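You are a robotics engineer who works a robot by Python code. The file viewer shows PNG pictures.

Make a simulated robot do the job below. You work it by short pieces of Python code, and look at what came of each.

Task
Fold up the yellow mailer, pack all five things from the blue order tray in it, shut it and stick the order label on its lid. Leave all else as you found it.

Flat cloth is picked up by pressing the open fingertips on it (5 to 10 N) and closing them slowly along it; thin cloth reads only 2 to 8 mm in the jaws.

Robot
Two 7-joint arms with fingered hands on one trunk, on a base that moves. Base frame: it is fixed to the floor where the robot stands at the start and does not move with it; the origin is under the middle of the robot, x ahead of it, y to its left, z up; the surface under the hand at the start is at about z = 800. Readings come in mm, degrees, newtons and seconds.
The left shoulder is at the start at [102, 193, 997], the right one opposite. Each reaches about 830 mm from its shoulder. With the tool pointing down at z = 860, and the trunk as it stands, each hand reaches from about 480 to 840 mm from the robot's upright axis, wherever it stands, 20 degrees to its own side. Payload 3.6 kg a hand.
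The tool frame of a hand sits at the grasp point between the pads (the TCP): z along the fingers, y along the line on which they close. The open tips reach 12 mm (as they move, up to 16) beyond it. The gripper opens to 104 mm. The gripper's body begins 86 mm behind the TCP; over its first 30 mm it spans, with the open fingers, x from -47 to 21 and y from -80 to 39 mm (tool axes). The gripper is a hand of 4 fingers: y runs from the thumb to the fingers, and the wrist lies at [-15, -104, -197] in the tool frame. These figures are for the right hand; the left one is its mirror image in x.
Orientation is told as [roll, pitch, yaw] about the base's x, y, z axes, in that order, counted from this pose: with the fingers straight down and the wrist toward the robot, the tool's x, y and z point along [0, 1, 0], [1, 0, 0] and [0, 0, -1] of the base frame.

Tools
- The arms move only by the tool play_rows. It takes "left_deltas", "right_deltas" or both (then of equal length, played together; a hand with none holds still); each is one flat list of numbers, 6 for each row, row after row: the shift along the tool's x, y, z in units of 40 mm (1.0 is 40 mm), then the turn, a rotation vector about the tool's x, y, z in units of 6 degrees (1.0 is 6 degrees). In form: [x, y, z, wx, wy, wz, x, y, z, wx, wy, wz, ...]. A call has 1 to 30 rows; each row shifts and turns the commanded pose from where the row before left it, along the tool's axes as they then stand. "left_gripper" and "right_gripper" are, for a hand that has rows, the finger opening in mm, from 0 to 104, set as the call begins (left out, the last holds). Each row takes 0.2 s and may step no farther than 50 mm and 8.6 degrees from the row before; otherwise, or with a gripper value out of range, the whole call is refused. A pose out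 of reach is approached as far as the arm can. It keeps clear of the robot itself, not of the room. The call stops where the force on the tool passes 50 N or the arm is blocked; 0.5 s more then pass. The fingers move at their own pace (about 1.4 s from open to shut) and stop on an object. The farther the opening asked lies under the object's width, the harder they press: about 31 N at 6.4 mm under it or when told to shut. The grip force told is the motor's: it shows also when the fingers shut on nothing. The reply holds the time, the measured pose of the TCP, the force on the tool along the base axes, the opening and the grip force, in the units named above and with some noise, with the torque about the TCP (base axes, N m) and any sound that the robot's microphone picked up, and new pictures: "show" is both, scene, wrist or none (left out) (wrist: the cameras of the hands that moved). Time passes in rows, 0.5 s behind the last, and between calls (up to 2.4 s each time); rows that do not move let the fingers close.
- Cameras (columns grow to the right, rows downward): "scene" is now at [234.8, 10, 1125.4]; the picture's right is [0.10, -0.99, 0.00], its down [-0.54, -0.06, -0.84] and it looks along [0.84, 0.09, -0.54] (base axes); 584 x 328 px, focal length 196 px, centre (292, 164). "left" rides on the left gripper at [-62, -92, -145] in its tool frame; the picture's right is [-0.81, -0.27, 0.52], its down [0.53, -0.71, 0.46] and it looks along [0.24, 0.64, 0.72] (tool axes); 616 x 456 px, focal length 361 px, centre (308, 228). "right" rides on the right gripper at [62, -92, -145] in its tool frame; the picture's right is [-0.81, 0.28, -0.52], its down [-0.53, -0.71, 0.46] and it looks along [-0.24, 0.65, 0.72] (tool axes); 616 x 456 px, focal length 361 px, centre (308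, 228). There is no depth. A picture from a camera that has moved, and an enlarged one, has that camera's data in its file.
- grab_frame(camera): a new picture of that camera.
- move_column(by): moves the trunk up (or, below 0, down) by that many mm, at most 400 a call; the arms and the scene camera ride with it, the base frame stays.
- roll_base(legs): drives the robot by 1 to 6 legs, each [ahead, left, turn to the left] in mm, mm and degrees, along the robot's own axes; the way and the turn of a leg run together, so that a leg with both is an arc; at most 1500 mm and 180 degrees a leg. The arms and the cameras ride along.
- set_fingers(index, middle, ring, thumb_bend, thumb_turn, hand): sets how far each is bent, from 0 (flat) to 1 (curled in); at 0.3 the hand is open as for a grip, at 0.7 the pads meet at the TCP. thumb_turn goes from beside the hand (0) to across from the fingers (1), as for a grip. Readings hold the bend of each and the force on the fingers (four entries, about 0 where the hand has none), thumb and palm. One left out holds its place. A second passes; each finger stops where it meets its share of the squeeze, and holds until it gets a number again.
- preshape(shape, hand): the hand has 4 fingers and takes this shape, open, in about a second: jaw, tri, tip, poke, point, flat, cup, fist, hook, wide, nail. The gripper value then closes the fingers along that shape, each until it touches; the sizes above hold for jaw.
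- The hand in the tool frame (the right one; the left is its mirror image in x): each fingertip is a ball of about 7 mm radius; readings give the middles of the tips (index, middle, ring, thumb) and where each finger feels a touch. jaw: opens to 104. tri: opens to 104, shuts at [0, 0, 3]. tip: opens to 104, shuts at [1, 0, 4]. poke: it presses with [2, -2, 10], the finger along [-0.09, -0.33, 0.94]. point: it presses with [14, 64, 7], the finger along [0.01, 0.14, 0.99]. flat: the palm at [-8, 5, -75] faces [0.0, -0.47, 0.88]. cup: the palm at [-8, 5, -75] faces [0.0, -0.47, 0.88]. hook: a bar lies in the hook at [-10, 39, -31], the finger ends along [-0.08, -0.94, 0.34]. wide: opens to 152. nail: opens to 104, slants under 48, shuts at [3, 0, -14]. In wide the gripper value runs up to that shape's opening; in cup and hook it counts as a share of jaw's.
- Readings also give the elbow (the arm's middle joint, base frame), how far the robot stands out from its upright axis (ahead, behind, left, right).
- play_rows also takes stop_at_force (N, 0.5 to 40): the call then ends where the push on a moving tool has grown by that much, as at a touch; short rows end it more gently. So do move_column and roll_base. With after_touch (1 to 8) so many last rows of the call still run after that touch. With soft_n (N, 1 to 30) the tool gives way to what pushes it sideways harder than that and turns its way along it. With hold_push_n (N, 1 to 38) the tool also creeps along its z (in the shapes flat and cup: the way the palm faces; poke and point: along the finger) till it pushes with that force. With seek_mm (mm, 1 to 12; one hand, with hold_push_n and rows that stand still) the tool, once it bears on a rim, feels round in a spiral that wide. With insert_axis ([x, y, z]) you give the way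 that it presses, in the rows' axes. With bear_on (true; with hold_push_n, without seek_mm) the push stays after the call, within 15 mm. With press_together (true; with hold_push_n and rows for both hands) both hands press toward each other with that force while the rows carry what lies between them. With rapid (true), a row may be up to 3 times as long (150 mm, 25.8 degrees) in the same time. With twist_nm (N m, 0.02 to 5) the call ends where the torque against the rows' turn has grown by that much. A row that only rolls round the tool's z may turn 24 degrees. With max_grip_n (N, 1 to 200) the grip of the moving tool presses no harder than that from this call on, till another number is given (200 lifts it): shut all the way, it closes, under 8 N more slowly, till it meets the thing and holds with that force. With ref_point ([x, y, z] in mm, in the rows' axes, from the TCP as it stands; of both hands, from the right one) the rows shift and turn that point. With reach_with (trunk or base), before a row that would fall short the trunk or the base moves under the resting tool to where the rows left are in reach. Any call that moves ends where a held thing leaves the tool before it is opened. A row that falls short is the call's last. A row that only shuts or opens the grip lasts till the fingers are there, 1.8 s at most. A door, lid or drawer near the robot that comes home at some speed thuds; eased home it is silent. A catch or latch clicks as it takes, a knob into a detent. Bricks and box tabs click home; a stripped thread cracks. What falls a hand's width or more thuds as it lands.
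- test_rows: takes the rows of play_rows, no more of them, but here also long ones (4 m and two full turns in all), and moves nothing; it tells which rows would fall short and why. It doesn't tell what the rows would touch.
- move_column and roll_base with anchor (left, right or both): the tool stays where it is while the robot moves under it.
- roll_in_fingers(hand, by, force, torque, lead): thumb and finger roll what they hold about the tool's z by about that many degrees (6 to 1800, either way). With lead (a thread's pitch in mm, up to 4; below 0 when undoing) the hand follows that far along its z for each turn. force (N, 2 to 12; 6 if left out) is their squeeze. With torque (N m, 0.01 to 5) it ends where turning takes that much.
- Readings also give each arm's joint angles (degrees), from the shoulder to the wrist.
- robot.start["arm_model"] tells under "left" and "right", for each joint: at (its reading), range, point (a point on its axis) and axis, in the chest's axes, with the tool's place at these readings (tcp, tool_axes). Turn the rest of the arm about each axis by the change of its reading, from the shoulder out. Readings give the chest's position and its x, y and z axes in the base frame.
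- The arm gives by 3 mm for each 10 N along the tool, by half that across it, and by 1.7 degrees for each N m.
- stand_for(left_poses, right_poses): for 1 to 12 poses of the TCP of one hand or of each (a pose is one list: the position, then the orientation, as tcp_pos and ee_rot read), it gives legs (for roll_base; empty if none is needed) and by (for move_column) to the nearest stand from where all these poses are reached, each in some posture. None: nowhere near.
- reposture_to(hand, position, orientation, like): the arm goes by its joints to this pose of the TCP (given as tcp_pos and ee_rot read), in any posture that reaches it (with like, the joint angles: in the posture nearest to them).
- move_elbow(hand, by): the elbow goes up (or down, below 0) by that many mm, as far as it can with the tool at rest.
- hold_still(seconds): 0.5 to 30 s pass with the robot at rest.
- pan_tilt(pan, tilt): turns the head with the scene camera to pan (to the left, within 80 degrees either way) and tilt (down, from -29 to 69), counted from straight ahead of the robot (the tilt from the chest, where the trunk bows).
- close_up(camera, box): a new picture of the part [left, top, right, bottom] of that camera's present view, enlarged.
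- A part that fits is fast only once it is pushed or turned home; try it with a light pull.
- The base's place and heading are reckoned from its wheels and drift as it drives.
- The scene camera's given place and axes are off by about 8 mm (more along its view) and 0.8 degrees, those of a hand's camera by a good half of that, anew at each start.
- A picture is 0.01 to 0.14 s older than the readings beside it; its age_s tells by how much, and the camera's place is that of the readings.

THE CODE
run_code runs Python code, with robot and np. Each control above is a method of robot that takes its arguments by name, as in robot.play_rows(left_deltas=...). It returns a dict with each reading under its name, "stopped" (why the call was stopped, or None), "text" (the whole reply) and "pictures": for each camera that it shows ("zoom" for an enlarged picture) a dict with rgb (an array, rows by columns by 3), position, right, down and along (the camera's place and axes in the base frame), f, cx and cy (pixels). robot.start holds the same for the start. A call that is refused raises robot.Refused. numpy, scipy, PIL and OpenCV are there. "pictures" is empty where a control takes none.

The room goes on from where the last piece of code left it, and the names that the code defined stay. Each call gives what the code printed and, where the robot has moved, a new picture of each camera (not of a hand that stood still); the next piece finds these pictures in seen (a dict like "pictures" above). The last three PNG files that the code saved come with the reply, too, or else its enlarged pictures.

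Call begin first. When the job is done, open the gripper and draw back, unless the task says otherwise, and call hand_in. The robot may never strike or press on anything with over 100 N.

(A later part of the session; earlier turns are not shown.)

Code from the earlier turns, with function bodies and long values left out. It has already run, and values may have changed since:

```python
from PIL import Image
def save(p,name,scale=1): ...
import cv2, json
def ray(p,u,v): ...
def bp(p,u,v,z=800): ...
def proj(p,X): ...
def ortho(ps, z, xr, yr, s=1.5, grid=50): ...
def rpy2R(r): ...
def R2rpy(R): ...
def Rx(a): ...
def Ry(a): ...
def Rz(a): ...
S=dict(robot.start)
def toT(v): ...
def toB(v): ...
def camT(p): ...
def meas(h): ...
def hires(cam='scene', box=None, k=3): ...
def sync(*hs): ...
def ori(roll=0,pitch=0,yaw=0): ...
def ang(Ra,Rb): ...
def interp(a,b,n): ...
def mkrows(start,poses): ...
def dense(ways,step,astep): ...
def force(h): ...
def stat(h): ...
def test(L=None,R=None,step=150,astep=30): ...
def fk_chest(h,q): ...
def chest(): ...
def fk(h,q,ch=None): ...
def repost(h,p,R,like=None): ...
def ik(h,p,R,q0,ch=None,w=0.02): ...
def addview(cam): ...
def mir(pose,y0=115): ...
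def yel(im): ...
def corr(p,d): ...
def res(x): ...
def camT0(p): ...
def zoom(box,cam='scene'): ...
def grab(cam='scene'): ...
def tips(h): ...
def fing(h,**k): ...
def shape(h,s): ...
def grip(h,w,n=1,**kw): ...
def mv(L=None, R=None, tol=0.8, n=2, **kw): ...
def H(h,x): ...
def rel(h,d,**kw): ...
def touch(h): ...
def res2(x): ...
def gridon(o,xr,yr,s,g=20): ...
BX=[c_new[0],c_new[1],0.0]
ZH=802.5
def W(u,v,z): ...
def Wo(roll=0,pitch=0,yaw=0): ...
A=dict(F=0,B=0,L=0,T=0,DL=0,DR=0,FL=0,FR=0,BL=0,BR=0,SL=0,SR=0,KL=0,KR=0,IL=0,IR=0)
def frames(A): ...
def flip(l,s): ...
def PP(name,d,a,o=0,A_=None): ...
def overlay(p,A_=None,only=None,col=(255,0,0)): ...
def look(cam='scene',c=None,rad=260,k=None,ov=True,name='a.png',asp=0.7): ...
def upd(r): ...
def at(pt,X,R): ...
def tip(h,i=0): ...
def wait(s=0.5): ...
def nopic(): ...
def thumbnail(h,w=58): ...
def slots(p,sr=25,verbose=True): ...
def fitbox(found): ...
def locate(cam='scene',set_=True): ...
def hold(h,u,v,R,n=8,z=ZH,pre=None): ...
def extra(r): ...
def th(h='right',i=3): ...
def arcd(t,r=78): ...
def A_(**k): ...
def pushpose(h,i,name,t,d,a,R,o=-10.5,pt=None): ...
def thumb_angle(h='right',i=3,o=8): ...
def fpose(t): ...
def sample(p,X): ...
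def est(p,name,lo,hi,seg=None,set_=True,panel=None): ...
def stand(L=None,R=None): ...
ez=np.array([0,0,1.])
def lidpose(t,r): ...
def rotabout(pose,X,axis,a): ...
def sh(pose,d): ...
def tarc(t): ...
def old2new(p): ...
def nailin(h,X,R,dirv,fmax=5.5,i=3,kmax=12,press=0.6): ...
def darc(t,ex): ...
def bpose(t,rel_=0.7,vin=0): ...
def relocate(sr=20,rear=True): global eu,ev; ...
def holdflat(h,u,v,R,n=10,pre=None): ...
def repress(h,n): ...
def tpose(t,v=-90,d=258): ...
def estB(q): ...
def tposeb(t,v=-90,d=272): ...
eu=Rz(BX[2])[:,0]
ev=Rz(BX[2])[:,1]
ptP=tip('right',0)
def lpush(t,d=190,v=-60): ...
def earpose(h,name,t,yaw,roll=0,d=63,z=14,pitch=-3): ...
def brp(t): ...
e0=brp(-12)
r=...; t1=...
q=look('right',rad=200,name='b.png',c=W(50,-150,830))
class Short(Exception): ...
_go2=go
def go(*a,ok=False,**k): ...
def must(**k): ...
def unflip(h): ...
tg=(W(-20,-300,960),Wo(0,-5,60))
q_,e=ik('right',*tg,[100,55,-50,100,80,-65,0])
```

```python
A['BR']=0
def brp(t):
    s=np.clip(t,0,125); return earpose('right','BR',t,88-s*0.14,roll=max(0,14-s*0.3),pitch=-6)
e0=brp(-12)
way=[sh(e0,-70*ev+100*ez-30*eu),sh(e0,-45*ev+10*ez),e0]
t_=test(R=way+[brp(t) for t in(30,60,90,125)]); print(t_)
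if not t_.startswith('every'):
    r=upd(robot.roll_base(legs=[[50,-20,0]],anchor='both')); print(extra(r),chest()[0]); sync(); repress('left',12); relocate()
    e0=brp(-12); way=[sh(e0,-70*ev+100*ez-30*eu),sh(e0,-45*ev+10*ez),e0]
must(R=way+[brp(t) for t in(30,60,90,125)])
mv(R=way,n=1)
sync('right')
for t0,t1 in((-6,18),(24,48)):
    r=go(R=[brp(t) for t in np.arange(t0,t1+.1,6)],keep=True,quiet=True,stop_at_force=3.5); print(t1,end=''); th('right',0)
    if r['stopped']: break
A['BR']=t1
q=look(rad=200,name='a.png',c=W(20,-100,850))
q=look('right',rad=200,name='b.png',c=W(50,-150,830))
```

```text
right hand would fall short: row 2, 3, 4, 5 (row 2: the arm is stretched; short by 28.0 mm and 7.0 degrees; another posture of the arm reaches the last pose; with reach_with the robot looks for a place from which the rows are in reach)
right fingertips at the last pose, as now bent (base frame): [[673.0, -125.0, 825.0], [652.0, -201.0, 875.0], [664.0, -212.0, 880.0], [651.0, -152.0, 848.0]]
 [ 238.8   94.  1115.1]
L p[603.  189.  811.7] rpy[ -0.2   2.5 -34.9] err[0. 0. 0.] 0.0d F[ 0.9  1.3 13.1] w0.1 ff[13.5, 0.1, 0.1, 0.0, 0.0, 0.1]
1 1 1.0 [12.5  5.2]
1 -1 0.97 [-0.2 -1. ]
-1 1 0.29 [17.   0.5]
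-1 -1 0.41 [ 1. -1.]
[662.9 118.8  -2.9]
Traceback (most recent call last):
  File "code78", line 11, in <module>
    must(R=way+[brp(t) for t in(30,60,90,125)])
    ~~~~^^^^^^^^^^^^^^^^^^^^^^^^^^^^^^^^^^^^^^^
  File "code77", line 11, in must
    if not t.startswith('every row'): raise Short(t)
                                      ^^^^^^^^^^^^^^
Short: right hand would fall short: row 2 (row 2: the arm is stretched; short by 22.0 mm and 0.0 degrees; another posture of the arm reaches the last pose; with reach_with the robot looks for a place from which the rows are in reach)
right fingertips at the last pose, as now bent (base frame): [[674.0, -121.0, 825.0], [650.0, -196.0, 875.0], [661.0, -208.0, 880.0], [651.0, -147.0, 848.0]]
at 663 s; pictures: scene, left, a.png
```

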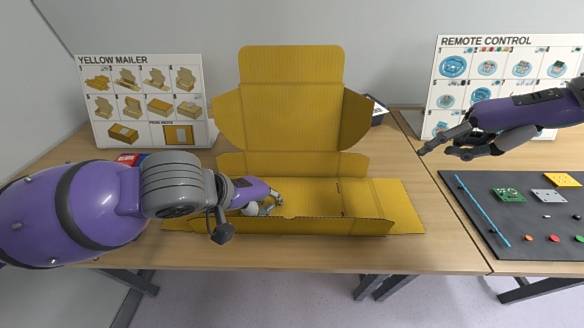

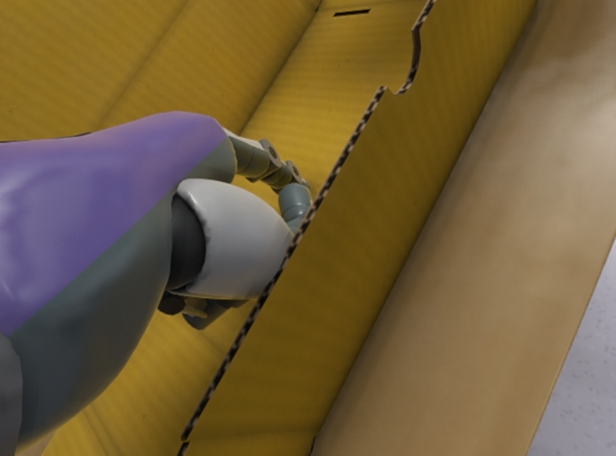

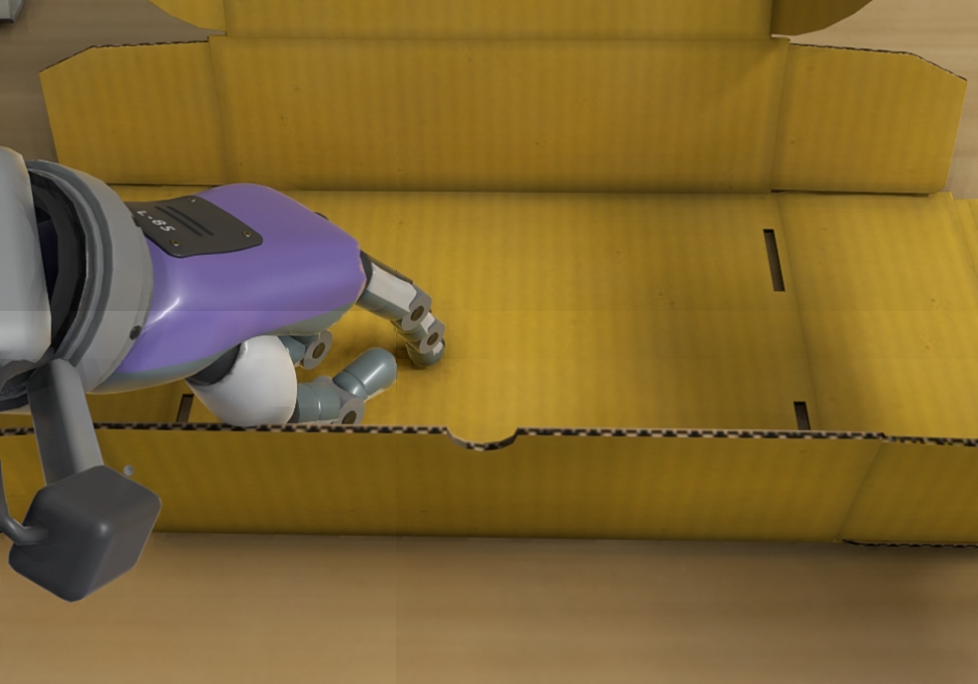

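```python
_slots=slots
def slots(p,sr=25,verbose=True):
    found=[]
    for su in(1,-1):
        for sv in(1,-1):
            c=W(su*43.5,sv*118.7,ZH); s=4
            xr=(c[0]-24-sr,c[0]+24+sr); yr=(c[1]-8-sr,c[1]+8+sr)
            o=ortho(p,ZH-0.5,xr,yr,s,grid=0)
            if (o.sum(-1)==0).mean()>0.3: continue
            Y=yel(o)+np.random.rand(*o.shape[:2]).astype(np.float32)*0.05; T=np.ones((46*s,14*s),np.float32); T[6*s:40*s,int(4.75*s):int(9.25*s)]=0
            if abs(BX[2])>2: T=cv2.warpAffine(T,cv2.getRotationMatrix2D((7*s,23*s),BX[2],1),T.shape[::-1],borderValue=1)
            m=cv2.matchTemplate(Y,T,cv2.TM_CCOEFF_NORMED); _,mx,_,(a,b)=cv2.minMaxLoc(m)
            X=np.array([xr[1]-(b+23*s)/s,yr[1]-(a+7*s)/s])
            if verbose and mx>0.6: print(su,sv,round(mx,2),X-c[:2])
            if mx>0.8: found.append(((su*43.5,sv*118.7),X))
    return found
BX[:]=[656.8,114.4,0.1]; relocate()
e0=brp(-10); way=[sh(e0,-60*ev+90*ez-45*eu),sh(e0,-28*ev+25*ez-3*eu),e0]
must(R=way+[brp(t) for t in(30,60,90,125)])
mv(R=way,n=1)
sync('right')
for t0,t1 in((-6,18),(24,48)):
    r=go(R=[brp(t) for t in np.arange(t0,t1+.1,6)],keep=True,quiet=True,stop_at_force=3.5); print(t1,end=''); th('right',0)
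    if r['stopped']: break
A['BR']=t1
q=look(rad=200,name='a.png',c=W(20,-100,850))
q=look('right',rad=200,name='b.png',c=W(50,-150,830))
```

```text
1 -1 0.96 [-0.2 -1. ]
[656.6 113.4   0.1]
Traceback (most recent call last):
  File "code79", line 20, in <module>
    must(R=way+[brp(t) for t in(30,60,90,125)])
    ~~~~^^^^^^^^^^^^^^^^^^^^^^^^^^^^^^^^^^^^^^^
  File "code77", line 11, in must
    if not t.startswith('every row'): raise Short(t)
                                      ^^^^^^^^^^^^^^
Short: right hand would fall short: row 3, 4 (row 3: the arm is stretched; short by 19.0 mm and 0.0 degrees; another posture of the arm reaches the last pose; with reach_with the robot looks for a place from which the rows are in reach)
right fingertips at the last pose, as now bent (base frame): [[672.0, -125.0, 825.0], [651.0, -201.0, 875.0], [663.0, -212.0, 880.0], [650.0, -152.0, 848.0]]
at 663 s; pictures: scene, a.png
```

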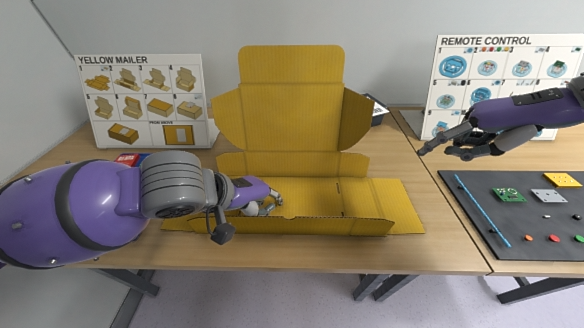

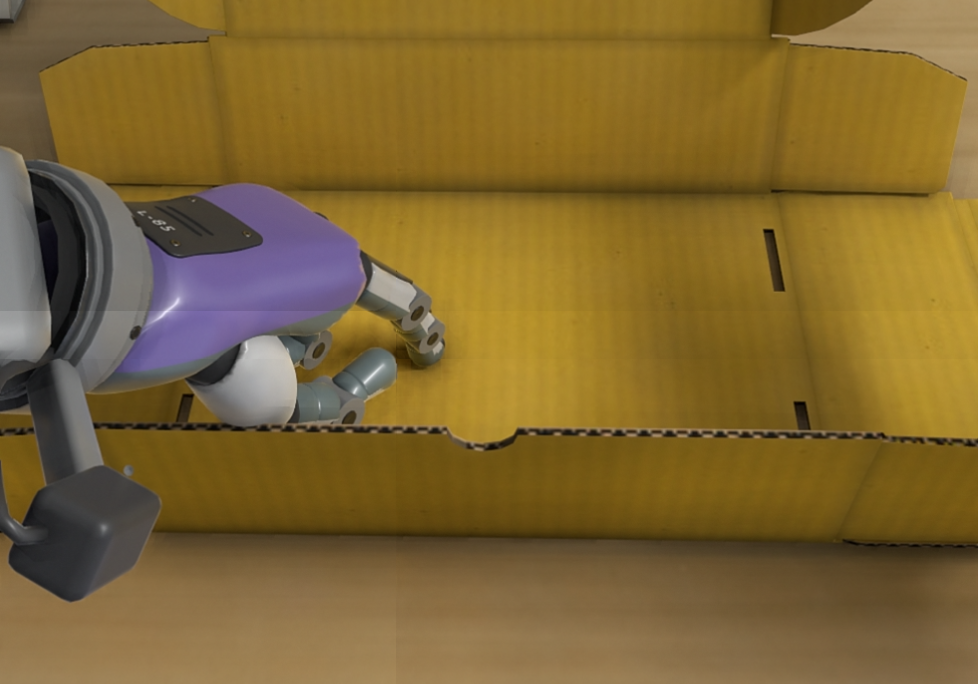

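```python
r=upd(robot.roll_base(legs=[[35,-10,0],[0,0,7]],anchor='both')); print(extra(r),chest()[0]); sync(); repress('left',12); upd(robot.pan_tilt(pan=-7,tilt=50)); relocate()
e0=brp(-10); way=[sh(e0,-60*ev+90*ez-45*eu),sh(e0,-28*ev+25*ez-3*eu),e0]
must(R=way+[brp(t) for t in(30,60,90,125)])
mv(R=way,n=1)
sync('right')
for t0,t1 in((-6,18),(24,48)):
    r=go(R=[brp(t) for t in np.arange(t0,t1+.1,6)],keep=True,quiet=True,stop_at_force=3.5); print(t1,end=''); th('right',0)
    if r['stopped']: break
A['BR']=t1
q=look(rad=200,name='a.png',c=W(20,-100,850))
q=look('right',rad=200,name='b.png',c=W(50,-150,830))
```

```text
[ 272.2   91.1 1115. ]
L p[603.3 189.4 811.5] rpy[ -0.2   2.4 -34.5] err[0. 0. 0.] 0.0d F[ 1.5  1.7 12.3] w0.1 ff[12.9, 0.1, 0.0, 0.0, 0.1, 0.0]
1 -1 0.96 [0.  0.8]
[656.6 114.2   0.1]
R p[ 769.7 -131.8  805.6] rpy[14.1 -6.2 88.1] err[-0.6  0.3  1.2] 0.2d F[ 0.3 -0.3 -0.6] w0.0 ff[0.0, 0.1, 0.0, 0.0, 0.0, 0.0]
18   tip [  73.3 -186.   819.7] touch [[21.5, 61.7, -17.2], None, None, None] F [ 0.  -0.2 -0.5] ff [0.9, 0.0, 0.0, 0.0, 0.0, 0.0]
48   tip [  44.1 -168.9  821.6] touch [[19.3, 69.6, 4.9], None, None, None] F [ 0.5 -0.6  0.4] ff [1.0, 0.0, 0.1, 0.0, 0.1, 0.0]
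at 674 s; pictures: scene, right, left, a.png, b.png
```

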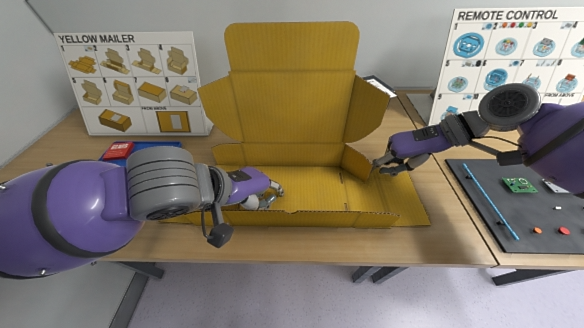

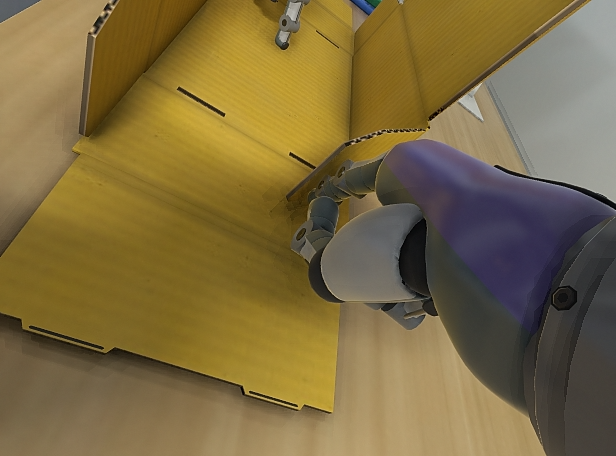

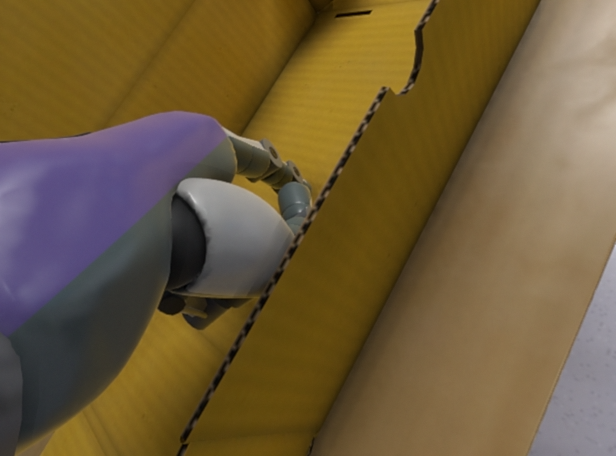

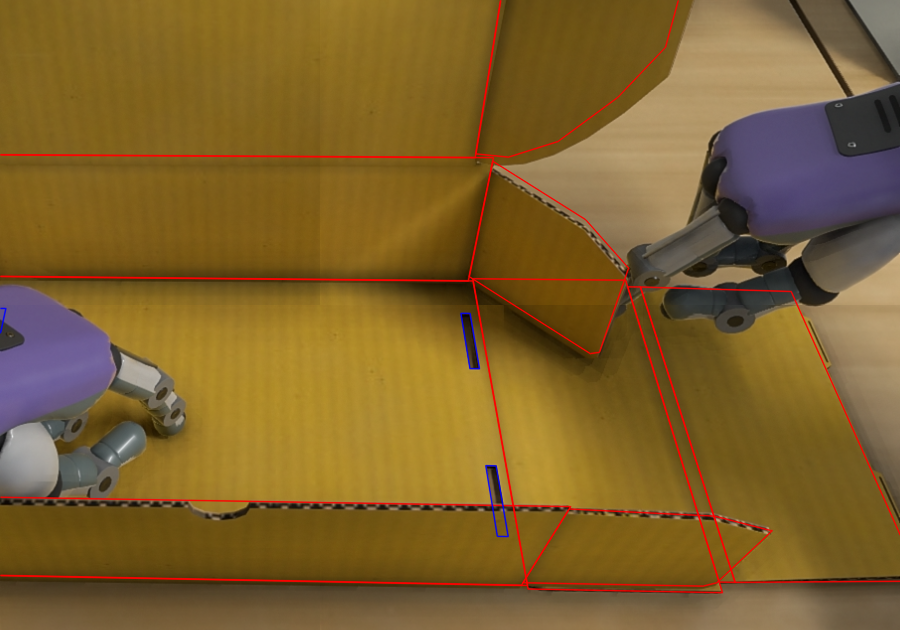

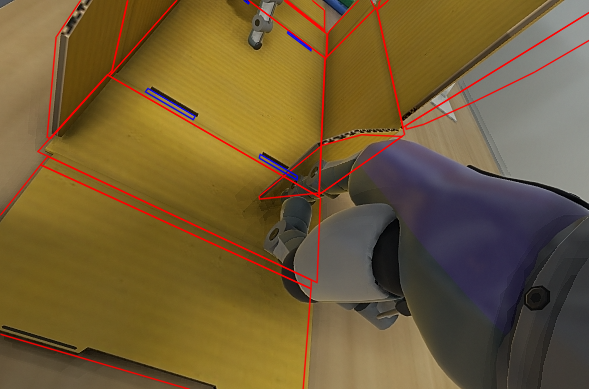

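```python
for t0,t1 in((54,90),(96,120)):
    r=go(R=[brp(t) for t in np.arange(t0,t1+.1,6)]+([brp(123)] if t1==120 else []),keep=True,quiet=True,stop_at_force=3.5); print(t1,end=''); th('right',0)
    if r['stopped']: break
wait(1.5)
go(R=[brp(t) for t in np.arange(115,65,-9)],keep=True,quiet=True); th('right',0)
rel('right',-50*ev+25*ez,quiet=True)
A['BR']=88
q=look(rad=200,name='a.png',c=W(20,-100,850))
est(q,'B',70,100,seg=((5,-75.5),(50,-72)),panel='BL'); est(q,'BR',60,110,seg=((10,75.5),(50,72))); Image.fromarray(overlay(q)).save('a.png')
```

```text
90   tip [  21.9 -134.8  824.1] touch [[19.9, 68.9, 3.8], None, None, None] F [-0.  -1.3 -0.4] ff [0.8, 0.0, 0.0, 0.0, 0.1, 0.1]
120   tip [ 26.8 -94.  823.1] touch [[10.4, 70.4, 5.3], None, None, None] F [-0.6 -0.7  0.4] ff [0.9, 0.0, 0.1, 0.1, 0.0, 0.0]
   tip [  29.2 -149.9  824.6] touch None F [-0.3 -0.7 -0.1] ff [0.0, 0.1, 0.0, 0.0, 0.0, 0.1]
B 70.0 contrast 0
BR 105.0 contrast -7
at 683 s; pictures: scene, right, left, a.png
```

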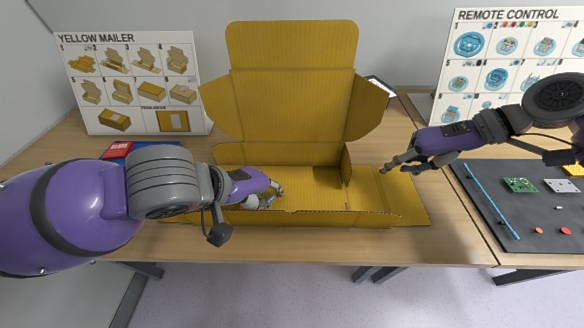

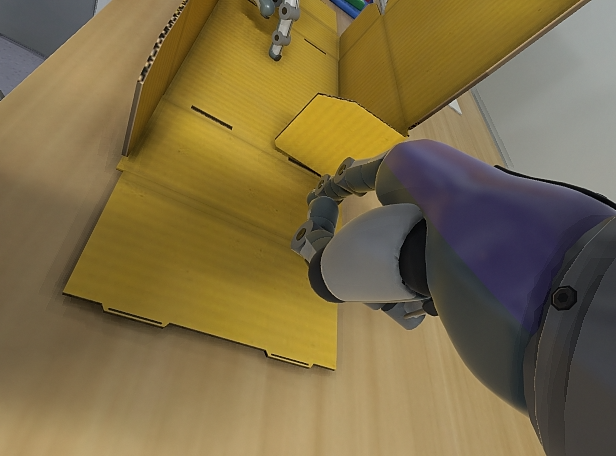

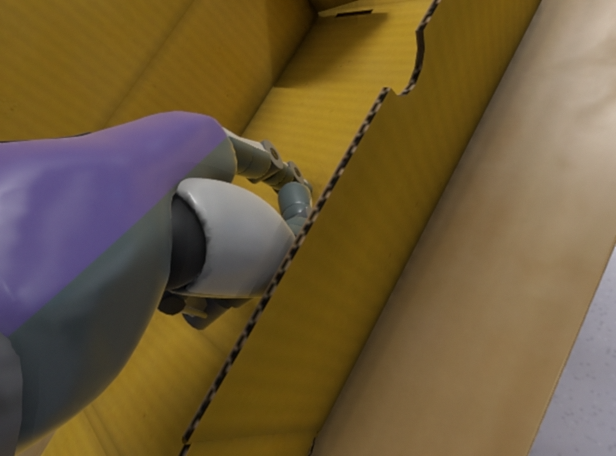

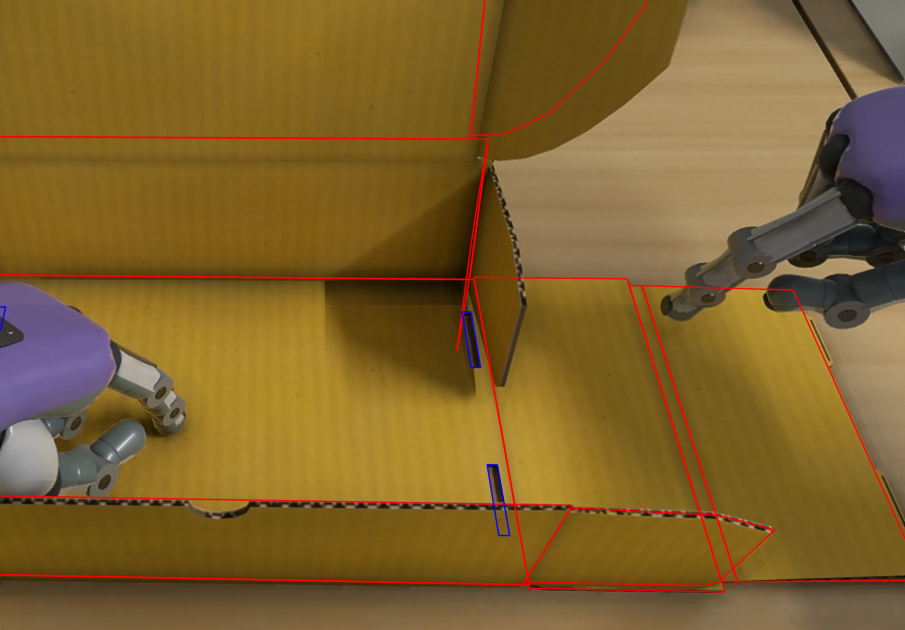

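```python
A.update(B=84,BR=88,DR=33,F=87)
def frp(t):
    s=np.clip(t,0,125); return earpose('right','FR',t,55+s*0.07,pitch=-3)
def base(dx,dy,dh=0,hs=()):
    legs=[[dx,dy,0]]+([[0,0,dh]] if dh else [])
    r=upd(robot.roll_base(legs=legs,anchor='both')); print(extra(r),'chest',chest()[0],S['robot x, y, heading']); sync()
    for h in hs: repress(h,12)
rel('right',-30*ev+90*ez-40*eu,quiet=True)
base(-120,30,-7,('left',)); upd(robot.pan_tilt(pan=0,tilt=48)); relocate()
e0=frp(-14); way=[sh(e0,-40*ev+110*ez),sh(e0,-15*ev+30*ez-8*eu),e0]
must(R=way+[frp(t) for t in(30,60,90,125)])
mv(R=way,n=1)
sync('right')
for t0,t1 in((-6,48),(54,90),(96,120)):
    r=go(R=[frp(t) for t in np.arange(t0,t1+.1,6)]+([frp(123)] if t1==120 else []),keep=True,quiet=True,stop_at_force=3); print(t1,end=''); th('right',0)
    if r['stopped']: break
if not r['stopped']:
    wait(1.5)
    go(R=[frp(t) for t in np.arange(115,65,-9)],keep=True,quiet=True); th('right',0)
    rel('right',-50*ev+25*ez,quiet=True); rel('right',-20*ev+90*ez,quiet=True)
A['FR']=88
q=look(rad=220,name='a.png',c=W(0,-80,850))
```

```text
chest [ 151.6   98.6 1116.5] [108.5, 77.3, -12.9]
L p[604.9 187.6 811.2] rpy[ -0.1   2.6 -34.9] err[0. 0. 0.] 0.0d F[-1.   5.3 13.8] w96.1 ff[13.5, 0.0, 0.1, 0.0, 0.1, 0.0]
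[656.6 114.2   0.1]
R p[ 527.7 -126.8  810.5] rpy[ 0. -3. 55.] err[ 1.7  1.  -1.6] 0.1d F[ 0.4 -0.1 -0.3] w0.1 ff[0.1, 0.1, 0.1, 0.0, 0.0, 0.1]
48   tip [ -40.8 -176.2  819.5] touch [[8.7, 67.7, -1.4], None, None, None] F [ 0.1 -0.5  0.4] ff [0.7, 0.0, 0.0, 0.1, 0.0, 0.1]
90   tip [ -17.2 -133.6  822.2] touch [[18.1, 68.0, -2.6], None, None, None] F [ 0.5 -0.6 -0.9] ff [0.8, 0.1, 0.1, 0.0, 0.0, 0.1]
120   tip [-23.4 -97.5 822.1] touch [[18.0, 70.3, 4.5], None, None, None] F [-0.1 -0.5 -0.2] ff [0.8, 0.0, 0.1, 0.0, 0.1, 0.1]
  !! short ['right']
   tip [ -23.4 -154.   821.3] touch None F [-0.4 -0.7 -0.4] ff [0.1, 0.0, 0.1, 0.0, 0.0, 0.1]
at 706 s; pictures: scene, right, left, a.png
```

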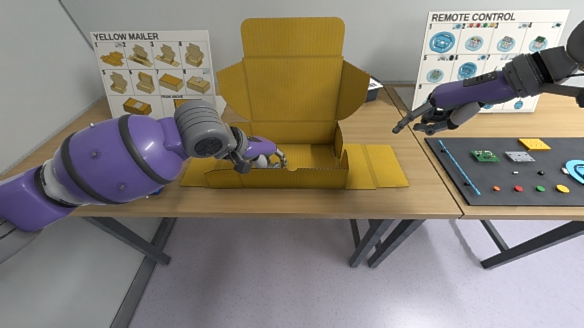

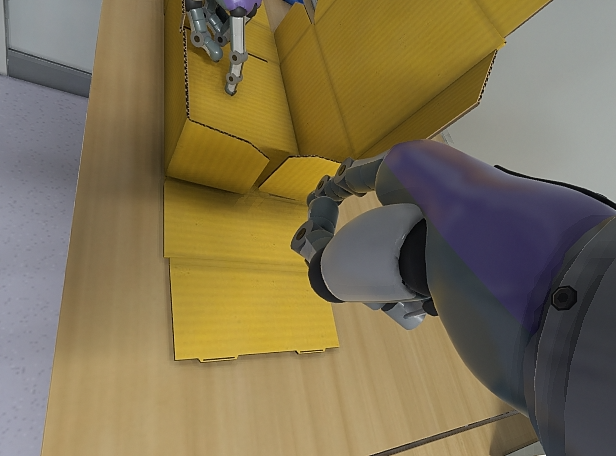

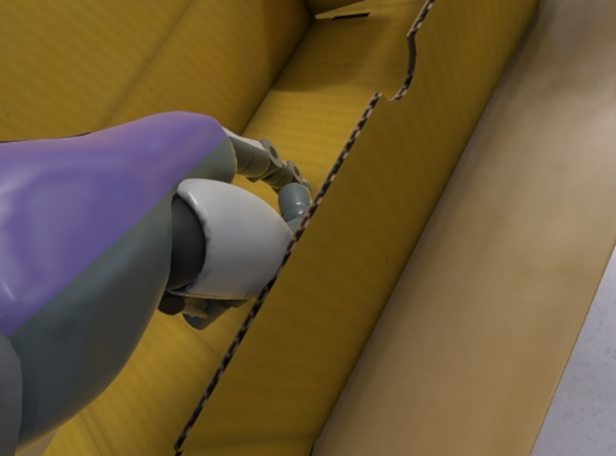

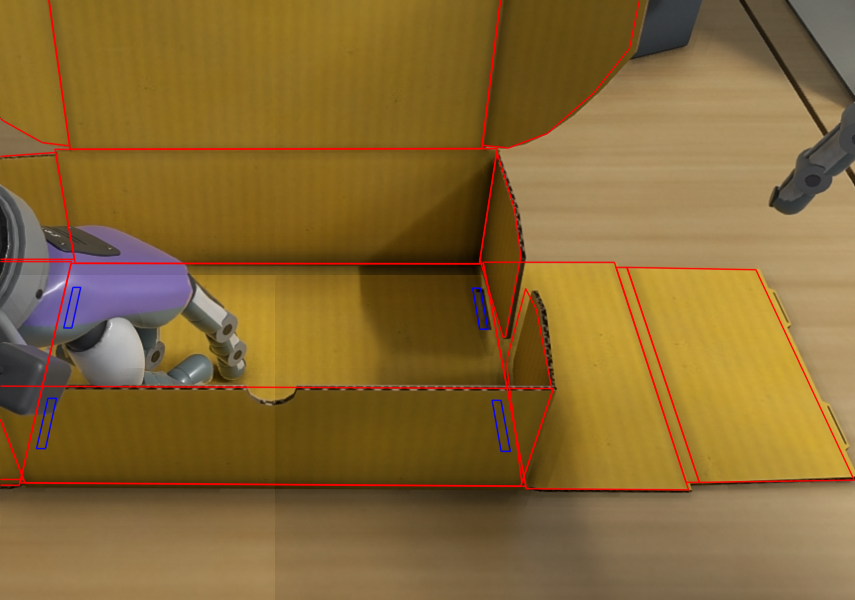

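```python
A['FR']=85
rel('left',[0,0,110],quiet=True); mv(L=(W(-70,290,950),Wo(0,-3,-50)),n=0)
hold('right',-10,-30,Wo(0,5,35),n=14,pre=W(-30,-50,940))
relocate()
def flp(t):
    s=np.clip(t,0,125); return earpose('left','FL',t,-(55+s*0.07),pitch=-3)
e0=flp(-14); way=[sh(e0,40*ev+110*ez),sh(e0,15*ev+30*ez-8*eu),e0]
must(L=way+[flp(t) for t in(30,60,90,125)])
mv(L=way,n=1)
sync('left')
for t0,t1 in((-6,48),(54,90),(96,120)):
    r=go(L=[flp(t) for t in np.arange(t0,t1+.1,6)]+([flp(125)] if t1==120 else []),keep=True,quiet=True,stop_at_force=3); print(t1,end=''); th('left',0)
    if r['stopped']: break
if not r['stopped']:
    wait(1.5)
    go(L=[flp(t) for t in np.arange(115,65,-9)],keep=True,quiet=True); th('left',0)
    rel('left',50*ev+25*ez,quiet=True); rel('left',20*ev+90*ez,quiet=True)
A['FL']=88
q=look(rad=260,name='a.png',c=W(0,40,850))
```

```text
!! short ['left']
L p[589.3 405.2 950.8] rpy[ -0.1  -3.1 -50. ] err[3.2 1.2 0.8] 0.2d F[-0.6  0.3  0.2] w0.0 ff[0.0, 0.0, 0.1, 0.0, 0.0, 0.0]
R p[603.7  36.2 832.1] rpy[ 0.1  5.2 35. ] err[ 0.3 -0.7  2.6] 0.2d F[-0.1 -0.1 -0.7] w0.1 ff[0.1, 0.0, 0.1, 0.0, 0.1, 0.0]
  >> stopped in row 11 (right hand): FORCE
R p[602.5  38.6 811.9] rpy[ 0.3  3.  35.4] err[ 1.7  0.9 -2.1] 1.9d F[-5.  -5.  13.6] w95.9 ff[13.6, 0.0, 0.1, 0.1, 0.0, 0.0]
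[644.8  86.7 808.3]
1 1 0.94 [-1.  -0.5]
[655.6 113.7   0.1]
L p[524.5 353.2 813. ] rpy[ -0.6  -3.1 -55.1] err[ 0.1 -0.9  1.1] 0.7d F[0.2 1.5 0.2] w0.0 ff[0.1, 0.0, 0.1, 0.0, 0.0, 0.0]
48   tip [-40.6 171.7 817.6] touch [[-10.2, 68.5, 0.8], None, None, None] F [-1.4  0.3  0.6] ff [0.8, 0.0, 0.1, 0.0, 0.0, 0.1]
90   tip [-21.3 132.7 820.2] touch [[-18.9, 67.2, -2.6], None, None, None] F [-0.1  0.9  0.1] ff [0.7, 0.0, 0.1, 0.1, 0.1, 0.1]
120   tip [-25.3  93.8 818.7] touch [[-18.8, 68.7, -3.5], None, None, None] F [0.2 0.9 0.3] ff [0.8, 0.0, 0.0, 0.0, 0.0, 0.0]
   tip [-28.  152.7 819.5] touch None F [0.8 0.6 0.6] ff [0.0, 0.0, 0.0, 0.0, 0.1, 0.1]
at 733 s; pictures: scene, right, left, a.png
```

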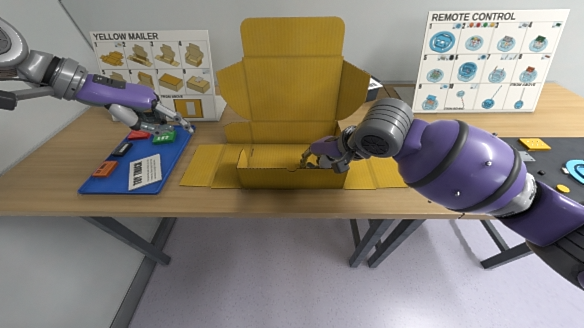

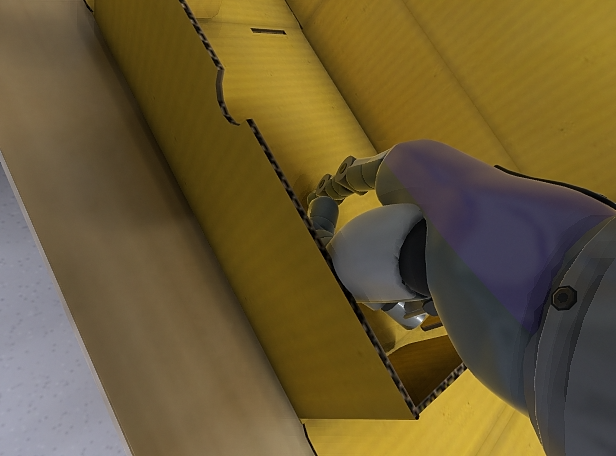

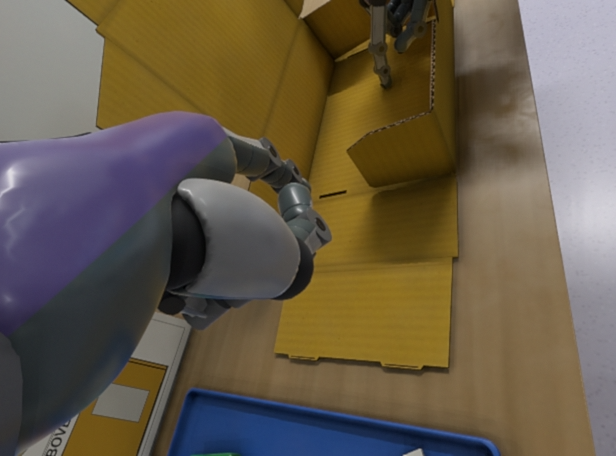

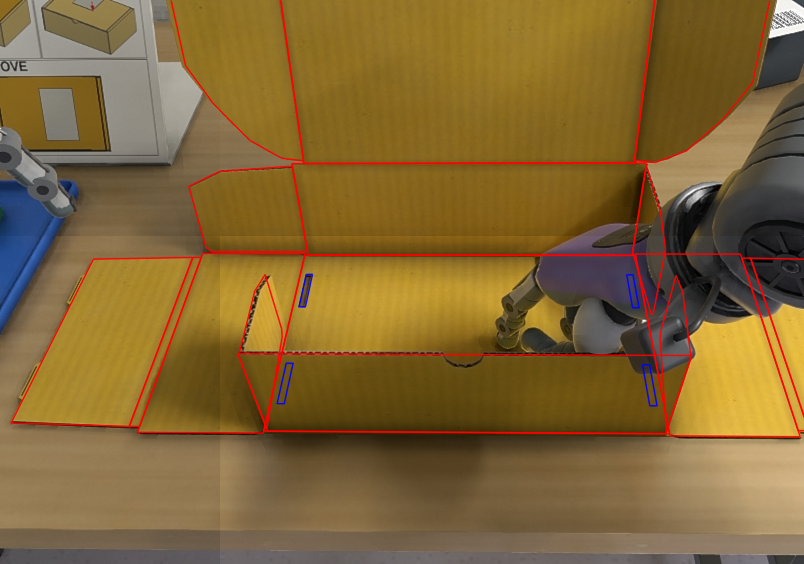

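```python
base(115,45,-7,('right',)); upd(robot.pan_tilt(pan=8,tilt=52)); relocate()
def blp(t):
    s=np.clip(t,0,125); return earpose('left','BL',t,-(86-s*0.06),roll=-max(0,9-s*0.2),pitch=-6)
e0=blp(-10); way=[sh(e0,60*ev+90*ez-55*eu),sh(e0,28*ev+25*ez-3*eu),e0]
must(L=way+[blp(t) for t in(30,60,90,125)])
q_,e=ik('left',*way[1],S['left_joint angles']); print(fk('left',q_)[2][3:])
mv(L=way,n=1)
sync('left')
for t0,t1 in((-6,48),(54,90),(96,120)):
    r=go(L=[blp(t) for t in np.arange(t0,t1+.1,6)]+([blp(123)] if t1==120 else []),keep=True,quiet=True,stop_at_force=3); print(t1,end=''); th('left',0)
    if r['stopped']: break
if not r['stopped']:
    wait(1.5)
    go(L=[blp(t) for t in np.arange(115,65,-9)],keep=True,quiet=True); th('left',0)
    rel('left',50*ev+25*ez,quiet=True); rel('left',20*ev+80*ez-40*eu,quiet=True)
A['BL']=88
q=look(rad=260,name='a.png',c=W(0,60,850))
```

```text
chest [ 266.3  134.2 1114.8] [231.9, 95.3, -20.0]
R p[605.5  38.9 811.4] rpy[ 0.1  2.6 35.4] err[0. 0. 0.] 0.0d F[-0.7 -0.6 14.6] w0.0 ff[14.2, 0.0, 0.0, 0.0, 0.0, 0.0]
1 1 0.94 [1.  0.2]
[656.6 113.9   0.1]
[[ 514.8  547.7 1032. ]
 [ 610.5  556.4 1020.5]
 [ 801.8  516.  1011.2]
 [ 797.6  478.1  971.5]]
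L p[767.5 361.7 806.4] rpy[ -9.1  -6.1 -86.1] err[-0.7  0.7  0.7] 0.3d F[0.2 0.1 0.3] w96.0 ff[0.0, 0.0, 0.0, 0.1, 0.0, 0.0]
48   tip [ 43.2 171.5 821.1] touch [[-18.3, 69.1, -3.2], None, None, None] F [-0.2 -0.4 -0.2] ff [0.9, 0.0, 0.1, 0.0, 0.0, 0.0]
90   tip [ 20.2 134.2 823.1] touch [[-16.6, 68.8, 3.1], None, None, None] F [-0.1  0.5 -0.7] ff [0.8, 0.1, 0.1, 0.0, 0.0, 0.1]
120   tip [ 26.   95.3 822.9] touch [[-11.0, 70.2, 4.9], None, None, None] F [-1.8  0.3  0.8] ff [0.9, 0.0, 0.0, 0.1, 0.1, 0.1]
   tip [ 26.2 152.9 822.9] touch None F [-1.  -0.3  0.2] ff [0.0, 0.0, 0.1, 0.0, 0.1, 0.0]
at 755 s; pictures: scene, left, a.png
```

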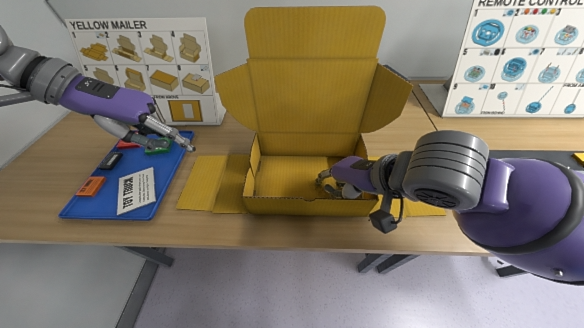

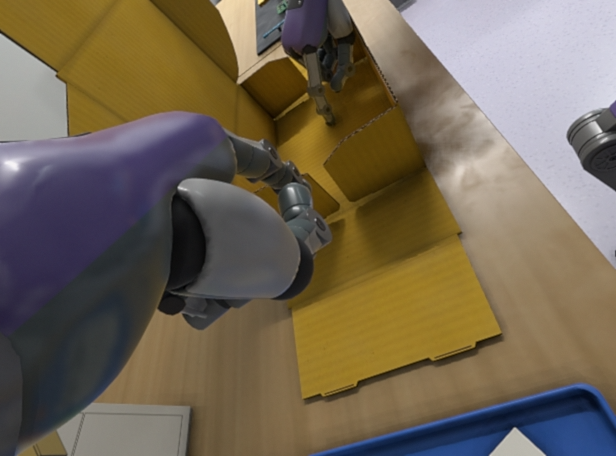

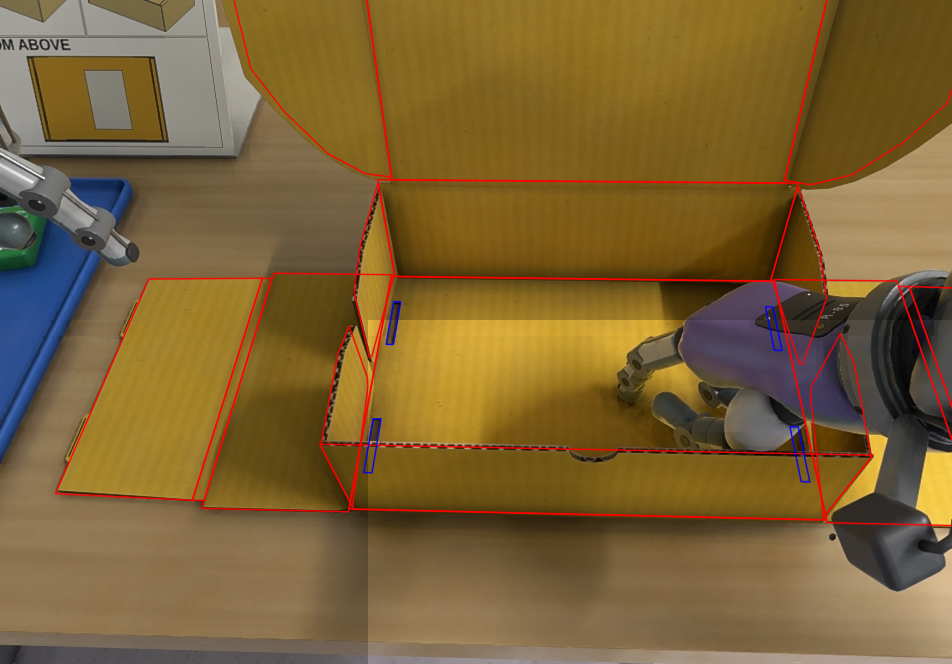

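```python
A['BL']=89
thumbnail('left',58)
rel('right',[0,0,14],quiet=True)
hold('right',0,-45,Wo(0,5,42),n=18)
q=relocate()
p=hires('scene',[30,110,260,250],4); Image.fromarray(ortho(p,800,(500,900),(300,720),2.2,grid=20)).save('b.png')
ptTL=tip('left',3)
Rn=Wo(5,-26,-84)
must(L=[at(ptTL,W(0,300,900),Rn),at(ptTL,W(0,300,808),Rn)])
mv(L=[at(ptTL,W(0,300,900),Rn),at(ptTL,W(0,300,825),Rn)],n=0); print(S['left_joint angles'],toT(S['left_elbow']))
q=look(rad=260,name='a.png',c=W(0,220,850))
```

```text
[[-4.3, -15.2, -40.5], [9.1, -3.9, -47.0], [25.8, -7.0, -56.2], [-0.5, -37.2, -7.1]] [0.91, 0.93, 0.95, 0.38, 1.0]
  !! short ['right']
R p[623.9  19.6 828.1] rpy[ 0.  5. 42.] err[ 0.5 -1.6 -2.1] 0.1d F[ 0.1 -0.2 -0.3] w0.1 ff[0.1, 0.0, 0.0, 0.0, 0.0, 0.0]
  >> stopped in row 10 (right hand): FORCE
R p[622.9  22.  812.4] rpy[ 0.1  3.  42. ] err[-0.1  1.1 -1.6] 1.9d F[-4.6 -5.5 16.9] w95.8 ff[17.5, 0.0, 0.1, 0.1, 0.0, 0.1]
[660.2  74.7 809.1]
1 1 0.92 [0.5 0. ]
[657.  113.9   0.1]
L p[662.  379.7 835.4] rpy[  4.9 -26.  -83.7] err[0.5 2.  0.4] 0.2d F[ 0.8 -0.3 -0.6] w38.5 ff[0.0, 0.0, 0.0, 0.1, 0.1, 0.0]
[69.3, 87.9, -60.7, 100.3, 156.8, -52.6, -104.5] [ 383.8  625.5 1083.9]
at 767 s; pictures: scene, right, left, b.png, a.png
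```

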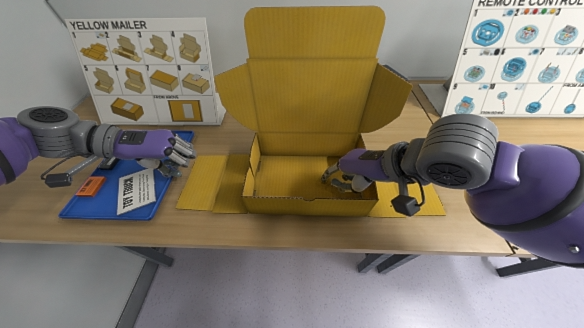

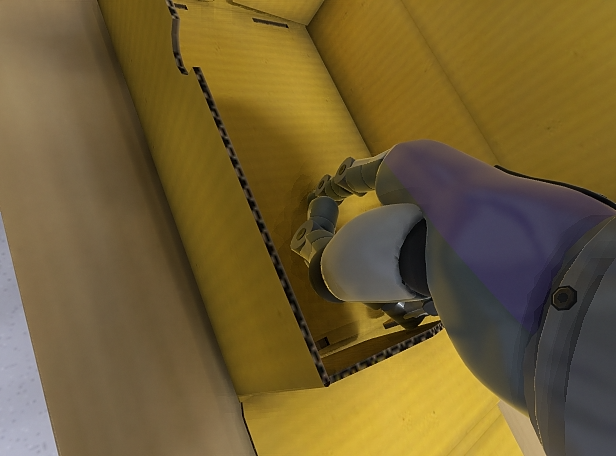

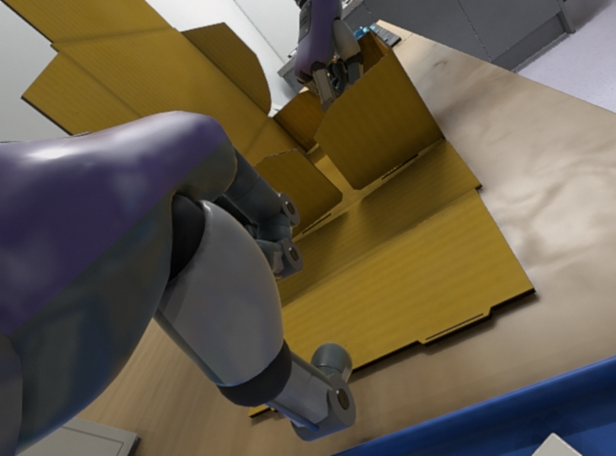

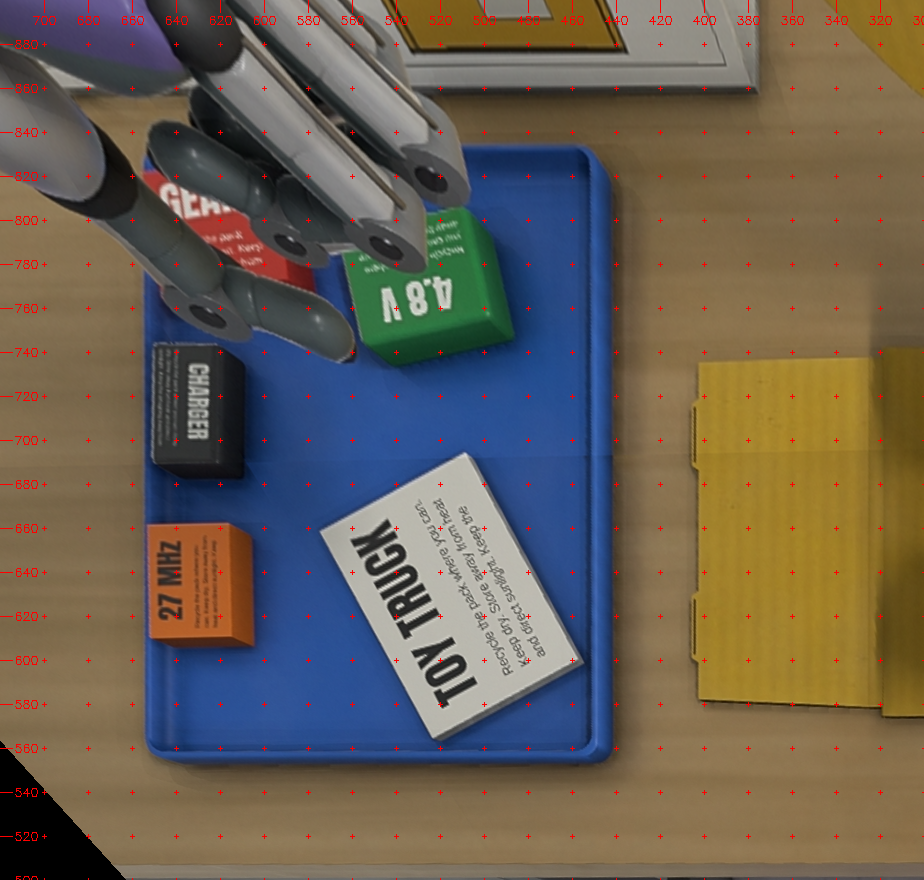

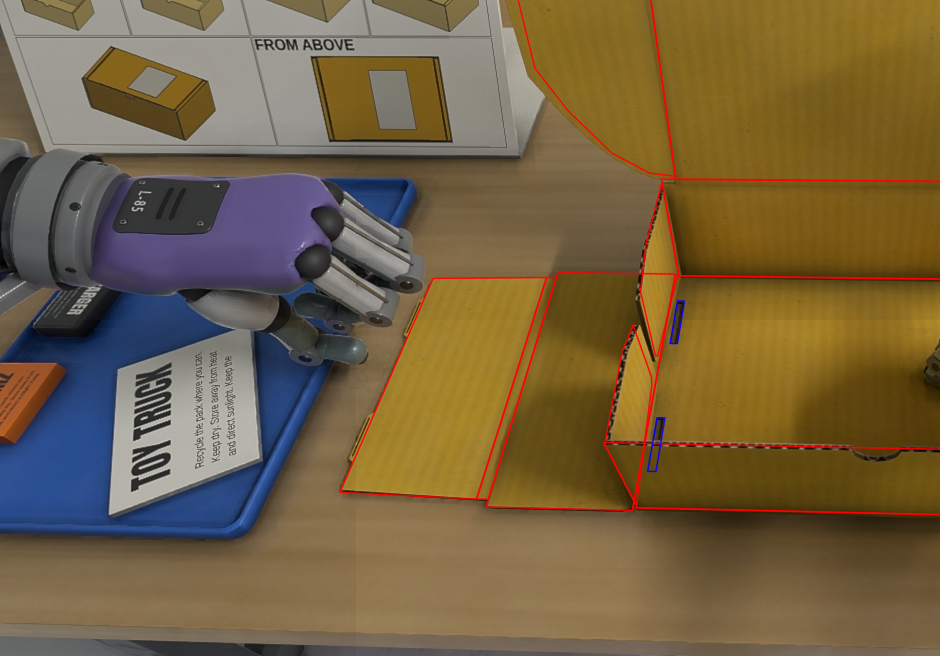

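```python
Rn=Wo(5,-24,-80)
def karc(p1,Rc,sg,t0,t,ex,r=76):
    f=lambda t,r: sg*ev*r*np.cos(np.radians(t))+ez*r*np.sin(np.radians(t))
    return (p1-f(t0,r)+f(t,r-ex),Rc)
p1=at(ptTL,W(0,288,808),Rn)[0]
print(test(L=[karc(p1,Rn,1,0,t,0) for t in(0,25,50,75)]))
nailin('left',W(0,296.5,815),Rn,-ev,fmax=6.5)
print(S['left_joint angles'],force('right'))
q=look('left',c=tips('left')[3],rad=60,name='b.png',ov=False)
```

```text
every row is in reach
left fingertips at the last pose, as now bent (base frame): [[707.0, 194.0, 934.0], [721.0, 186.0, 932.0], [736.0, 192.0, 940.0], [716.0, 200.0, 881.0]]
L p[663.9 373.4 821.7] rpy[  5.  -24.2 -79.6] err[-0.2 -0.9 -2. ] 0.4d F[-0.5  1.   0.2] w38.5 ff[0.0, 0.0, 0.0, 0.0, 0.0, 0.0]
  >> stopped in row 9 (left hand): FORCE
L p[663.3 373.1 816.4] rpy[  5.1 -24.1 -79.6] err[-0.5 -0.3 10.7] 0.1d F[0.1 0.4 1.3] w37.5 ff[0.1, 0.1, 0.0, 0.1, 1.3, 0.0]
   tip [  0.4 294.7 808.9] touch [None, None, None, [-1.2, -39.5, -0.3]] F [0.1 0.4 1.3] ff [0.1, 0.1, 0.0, 0.1, 1.3, 0.0]
   tip [ -2.6 292.5 807.4] touch [None, None, None, [-1.5, -36.3, -0.3]] F [-0.9  3.8  2.5] ff [0.1, 0.2, 0.1, 0.0, 5.1, 0.0]
   tip [ -0.9 293.8 809.1] touch [None, None, None, [-4.5, -37.0, -0.1]] F [-0.7  6.7  5.1] ff [0.0, 0.1, 0.0, 0.0, 8.6, 0.0]
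[67.4, 87.8, -61.5, 104.0, 154.4, -44.1, -102.3] [-2.1 -5.1 18. ]
at 773 s; pictures: scene, right, left, b.png
```

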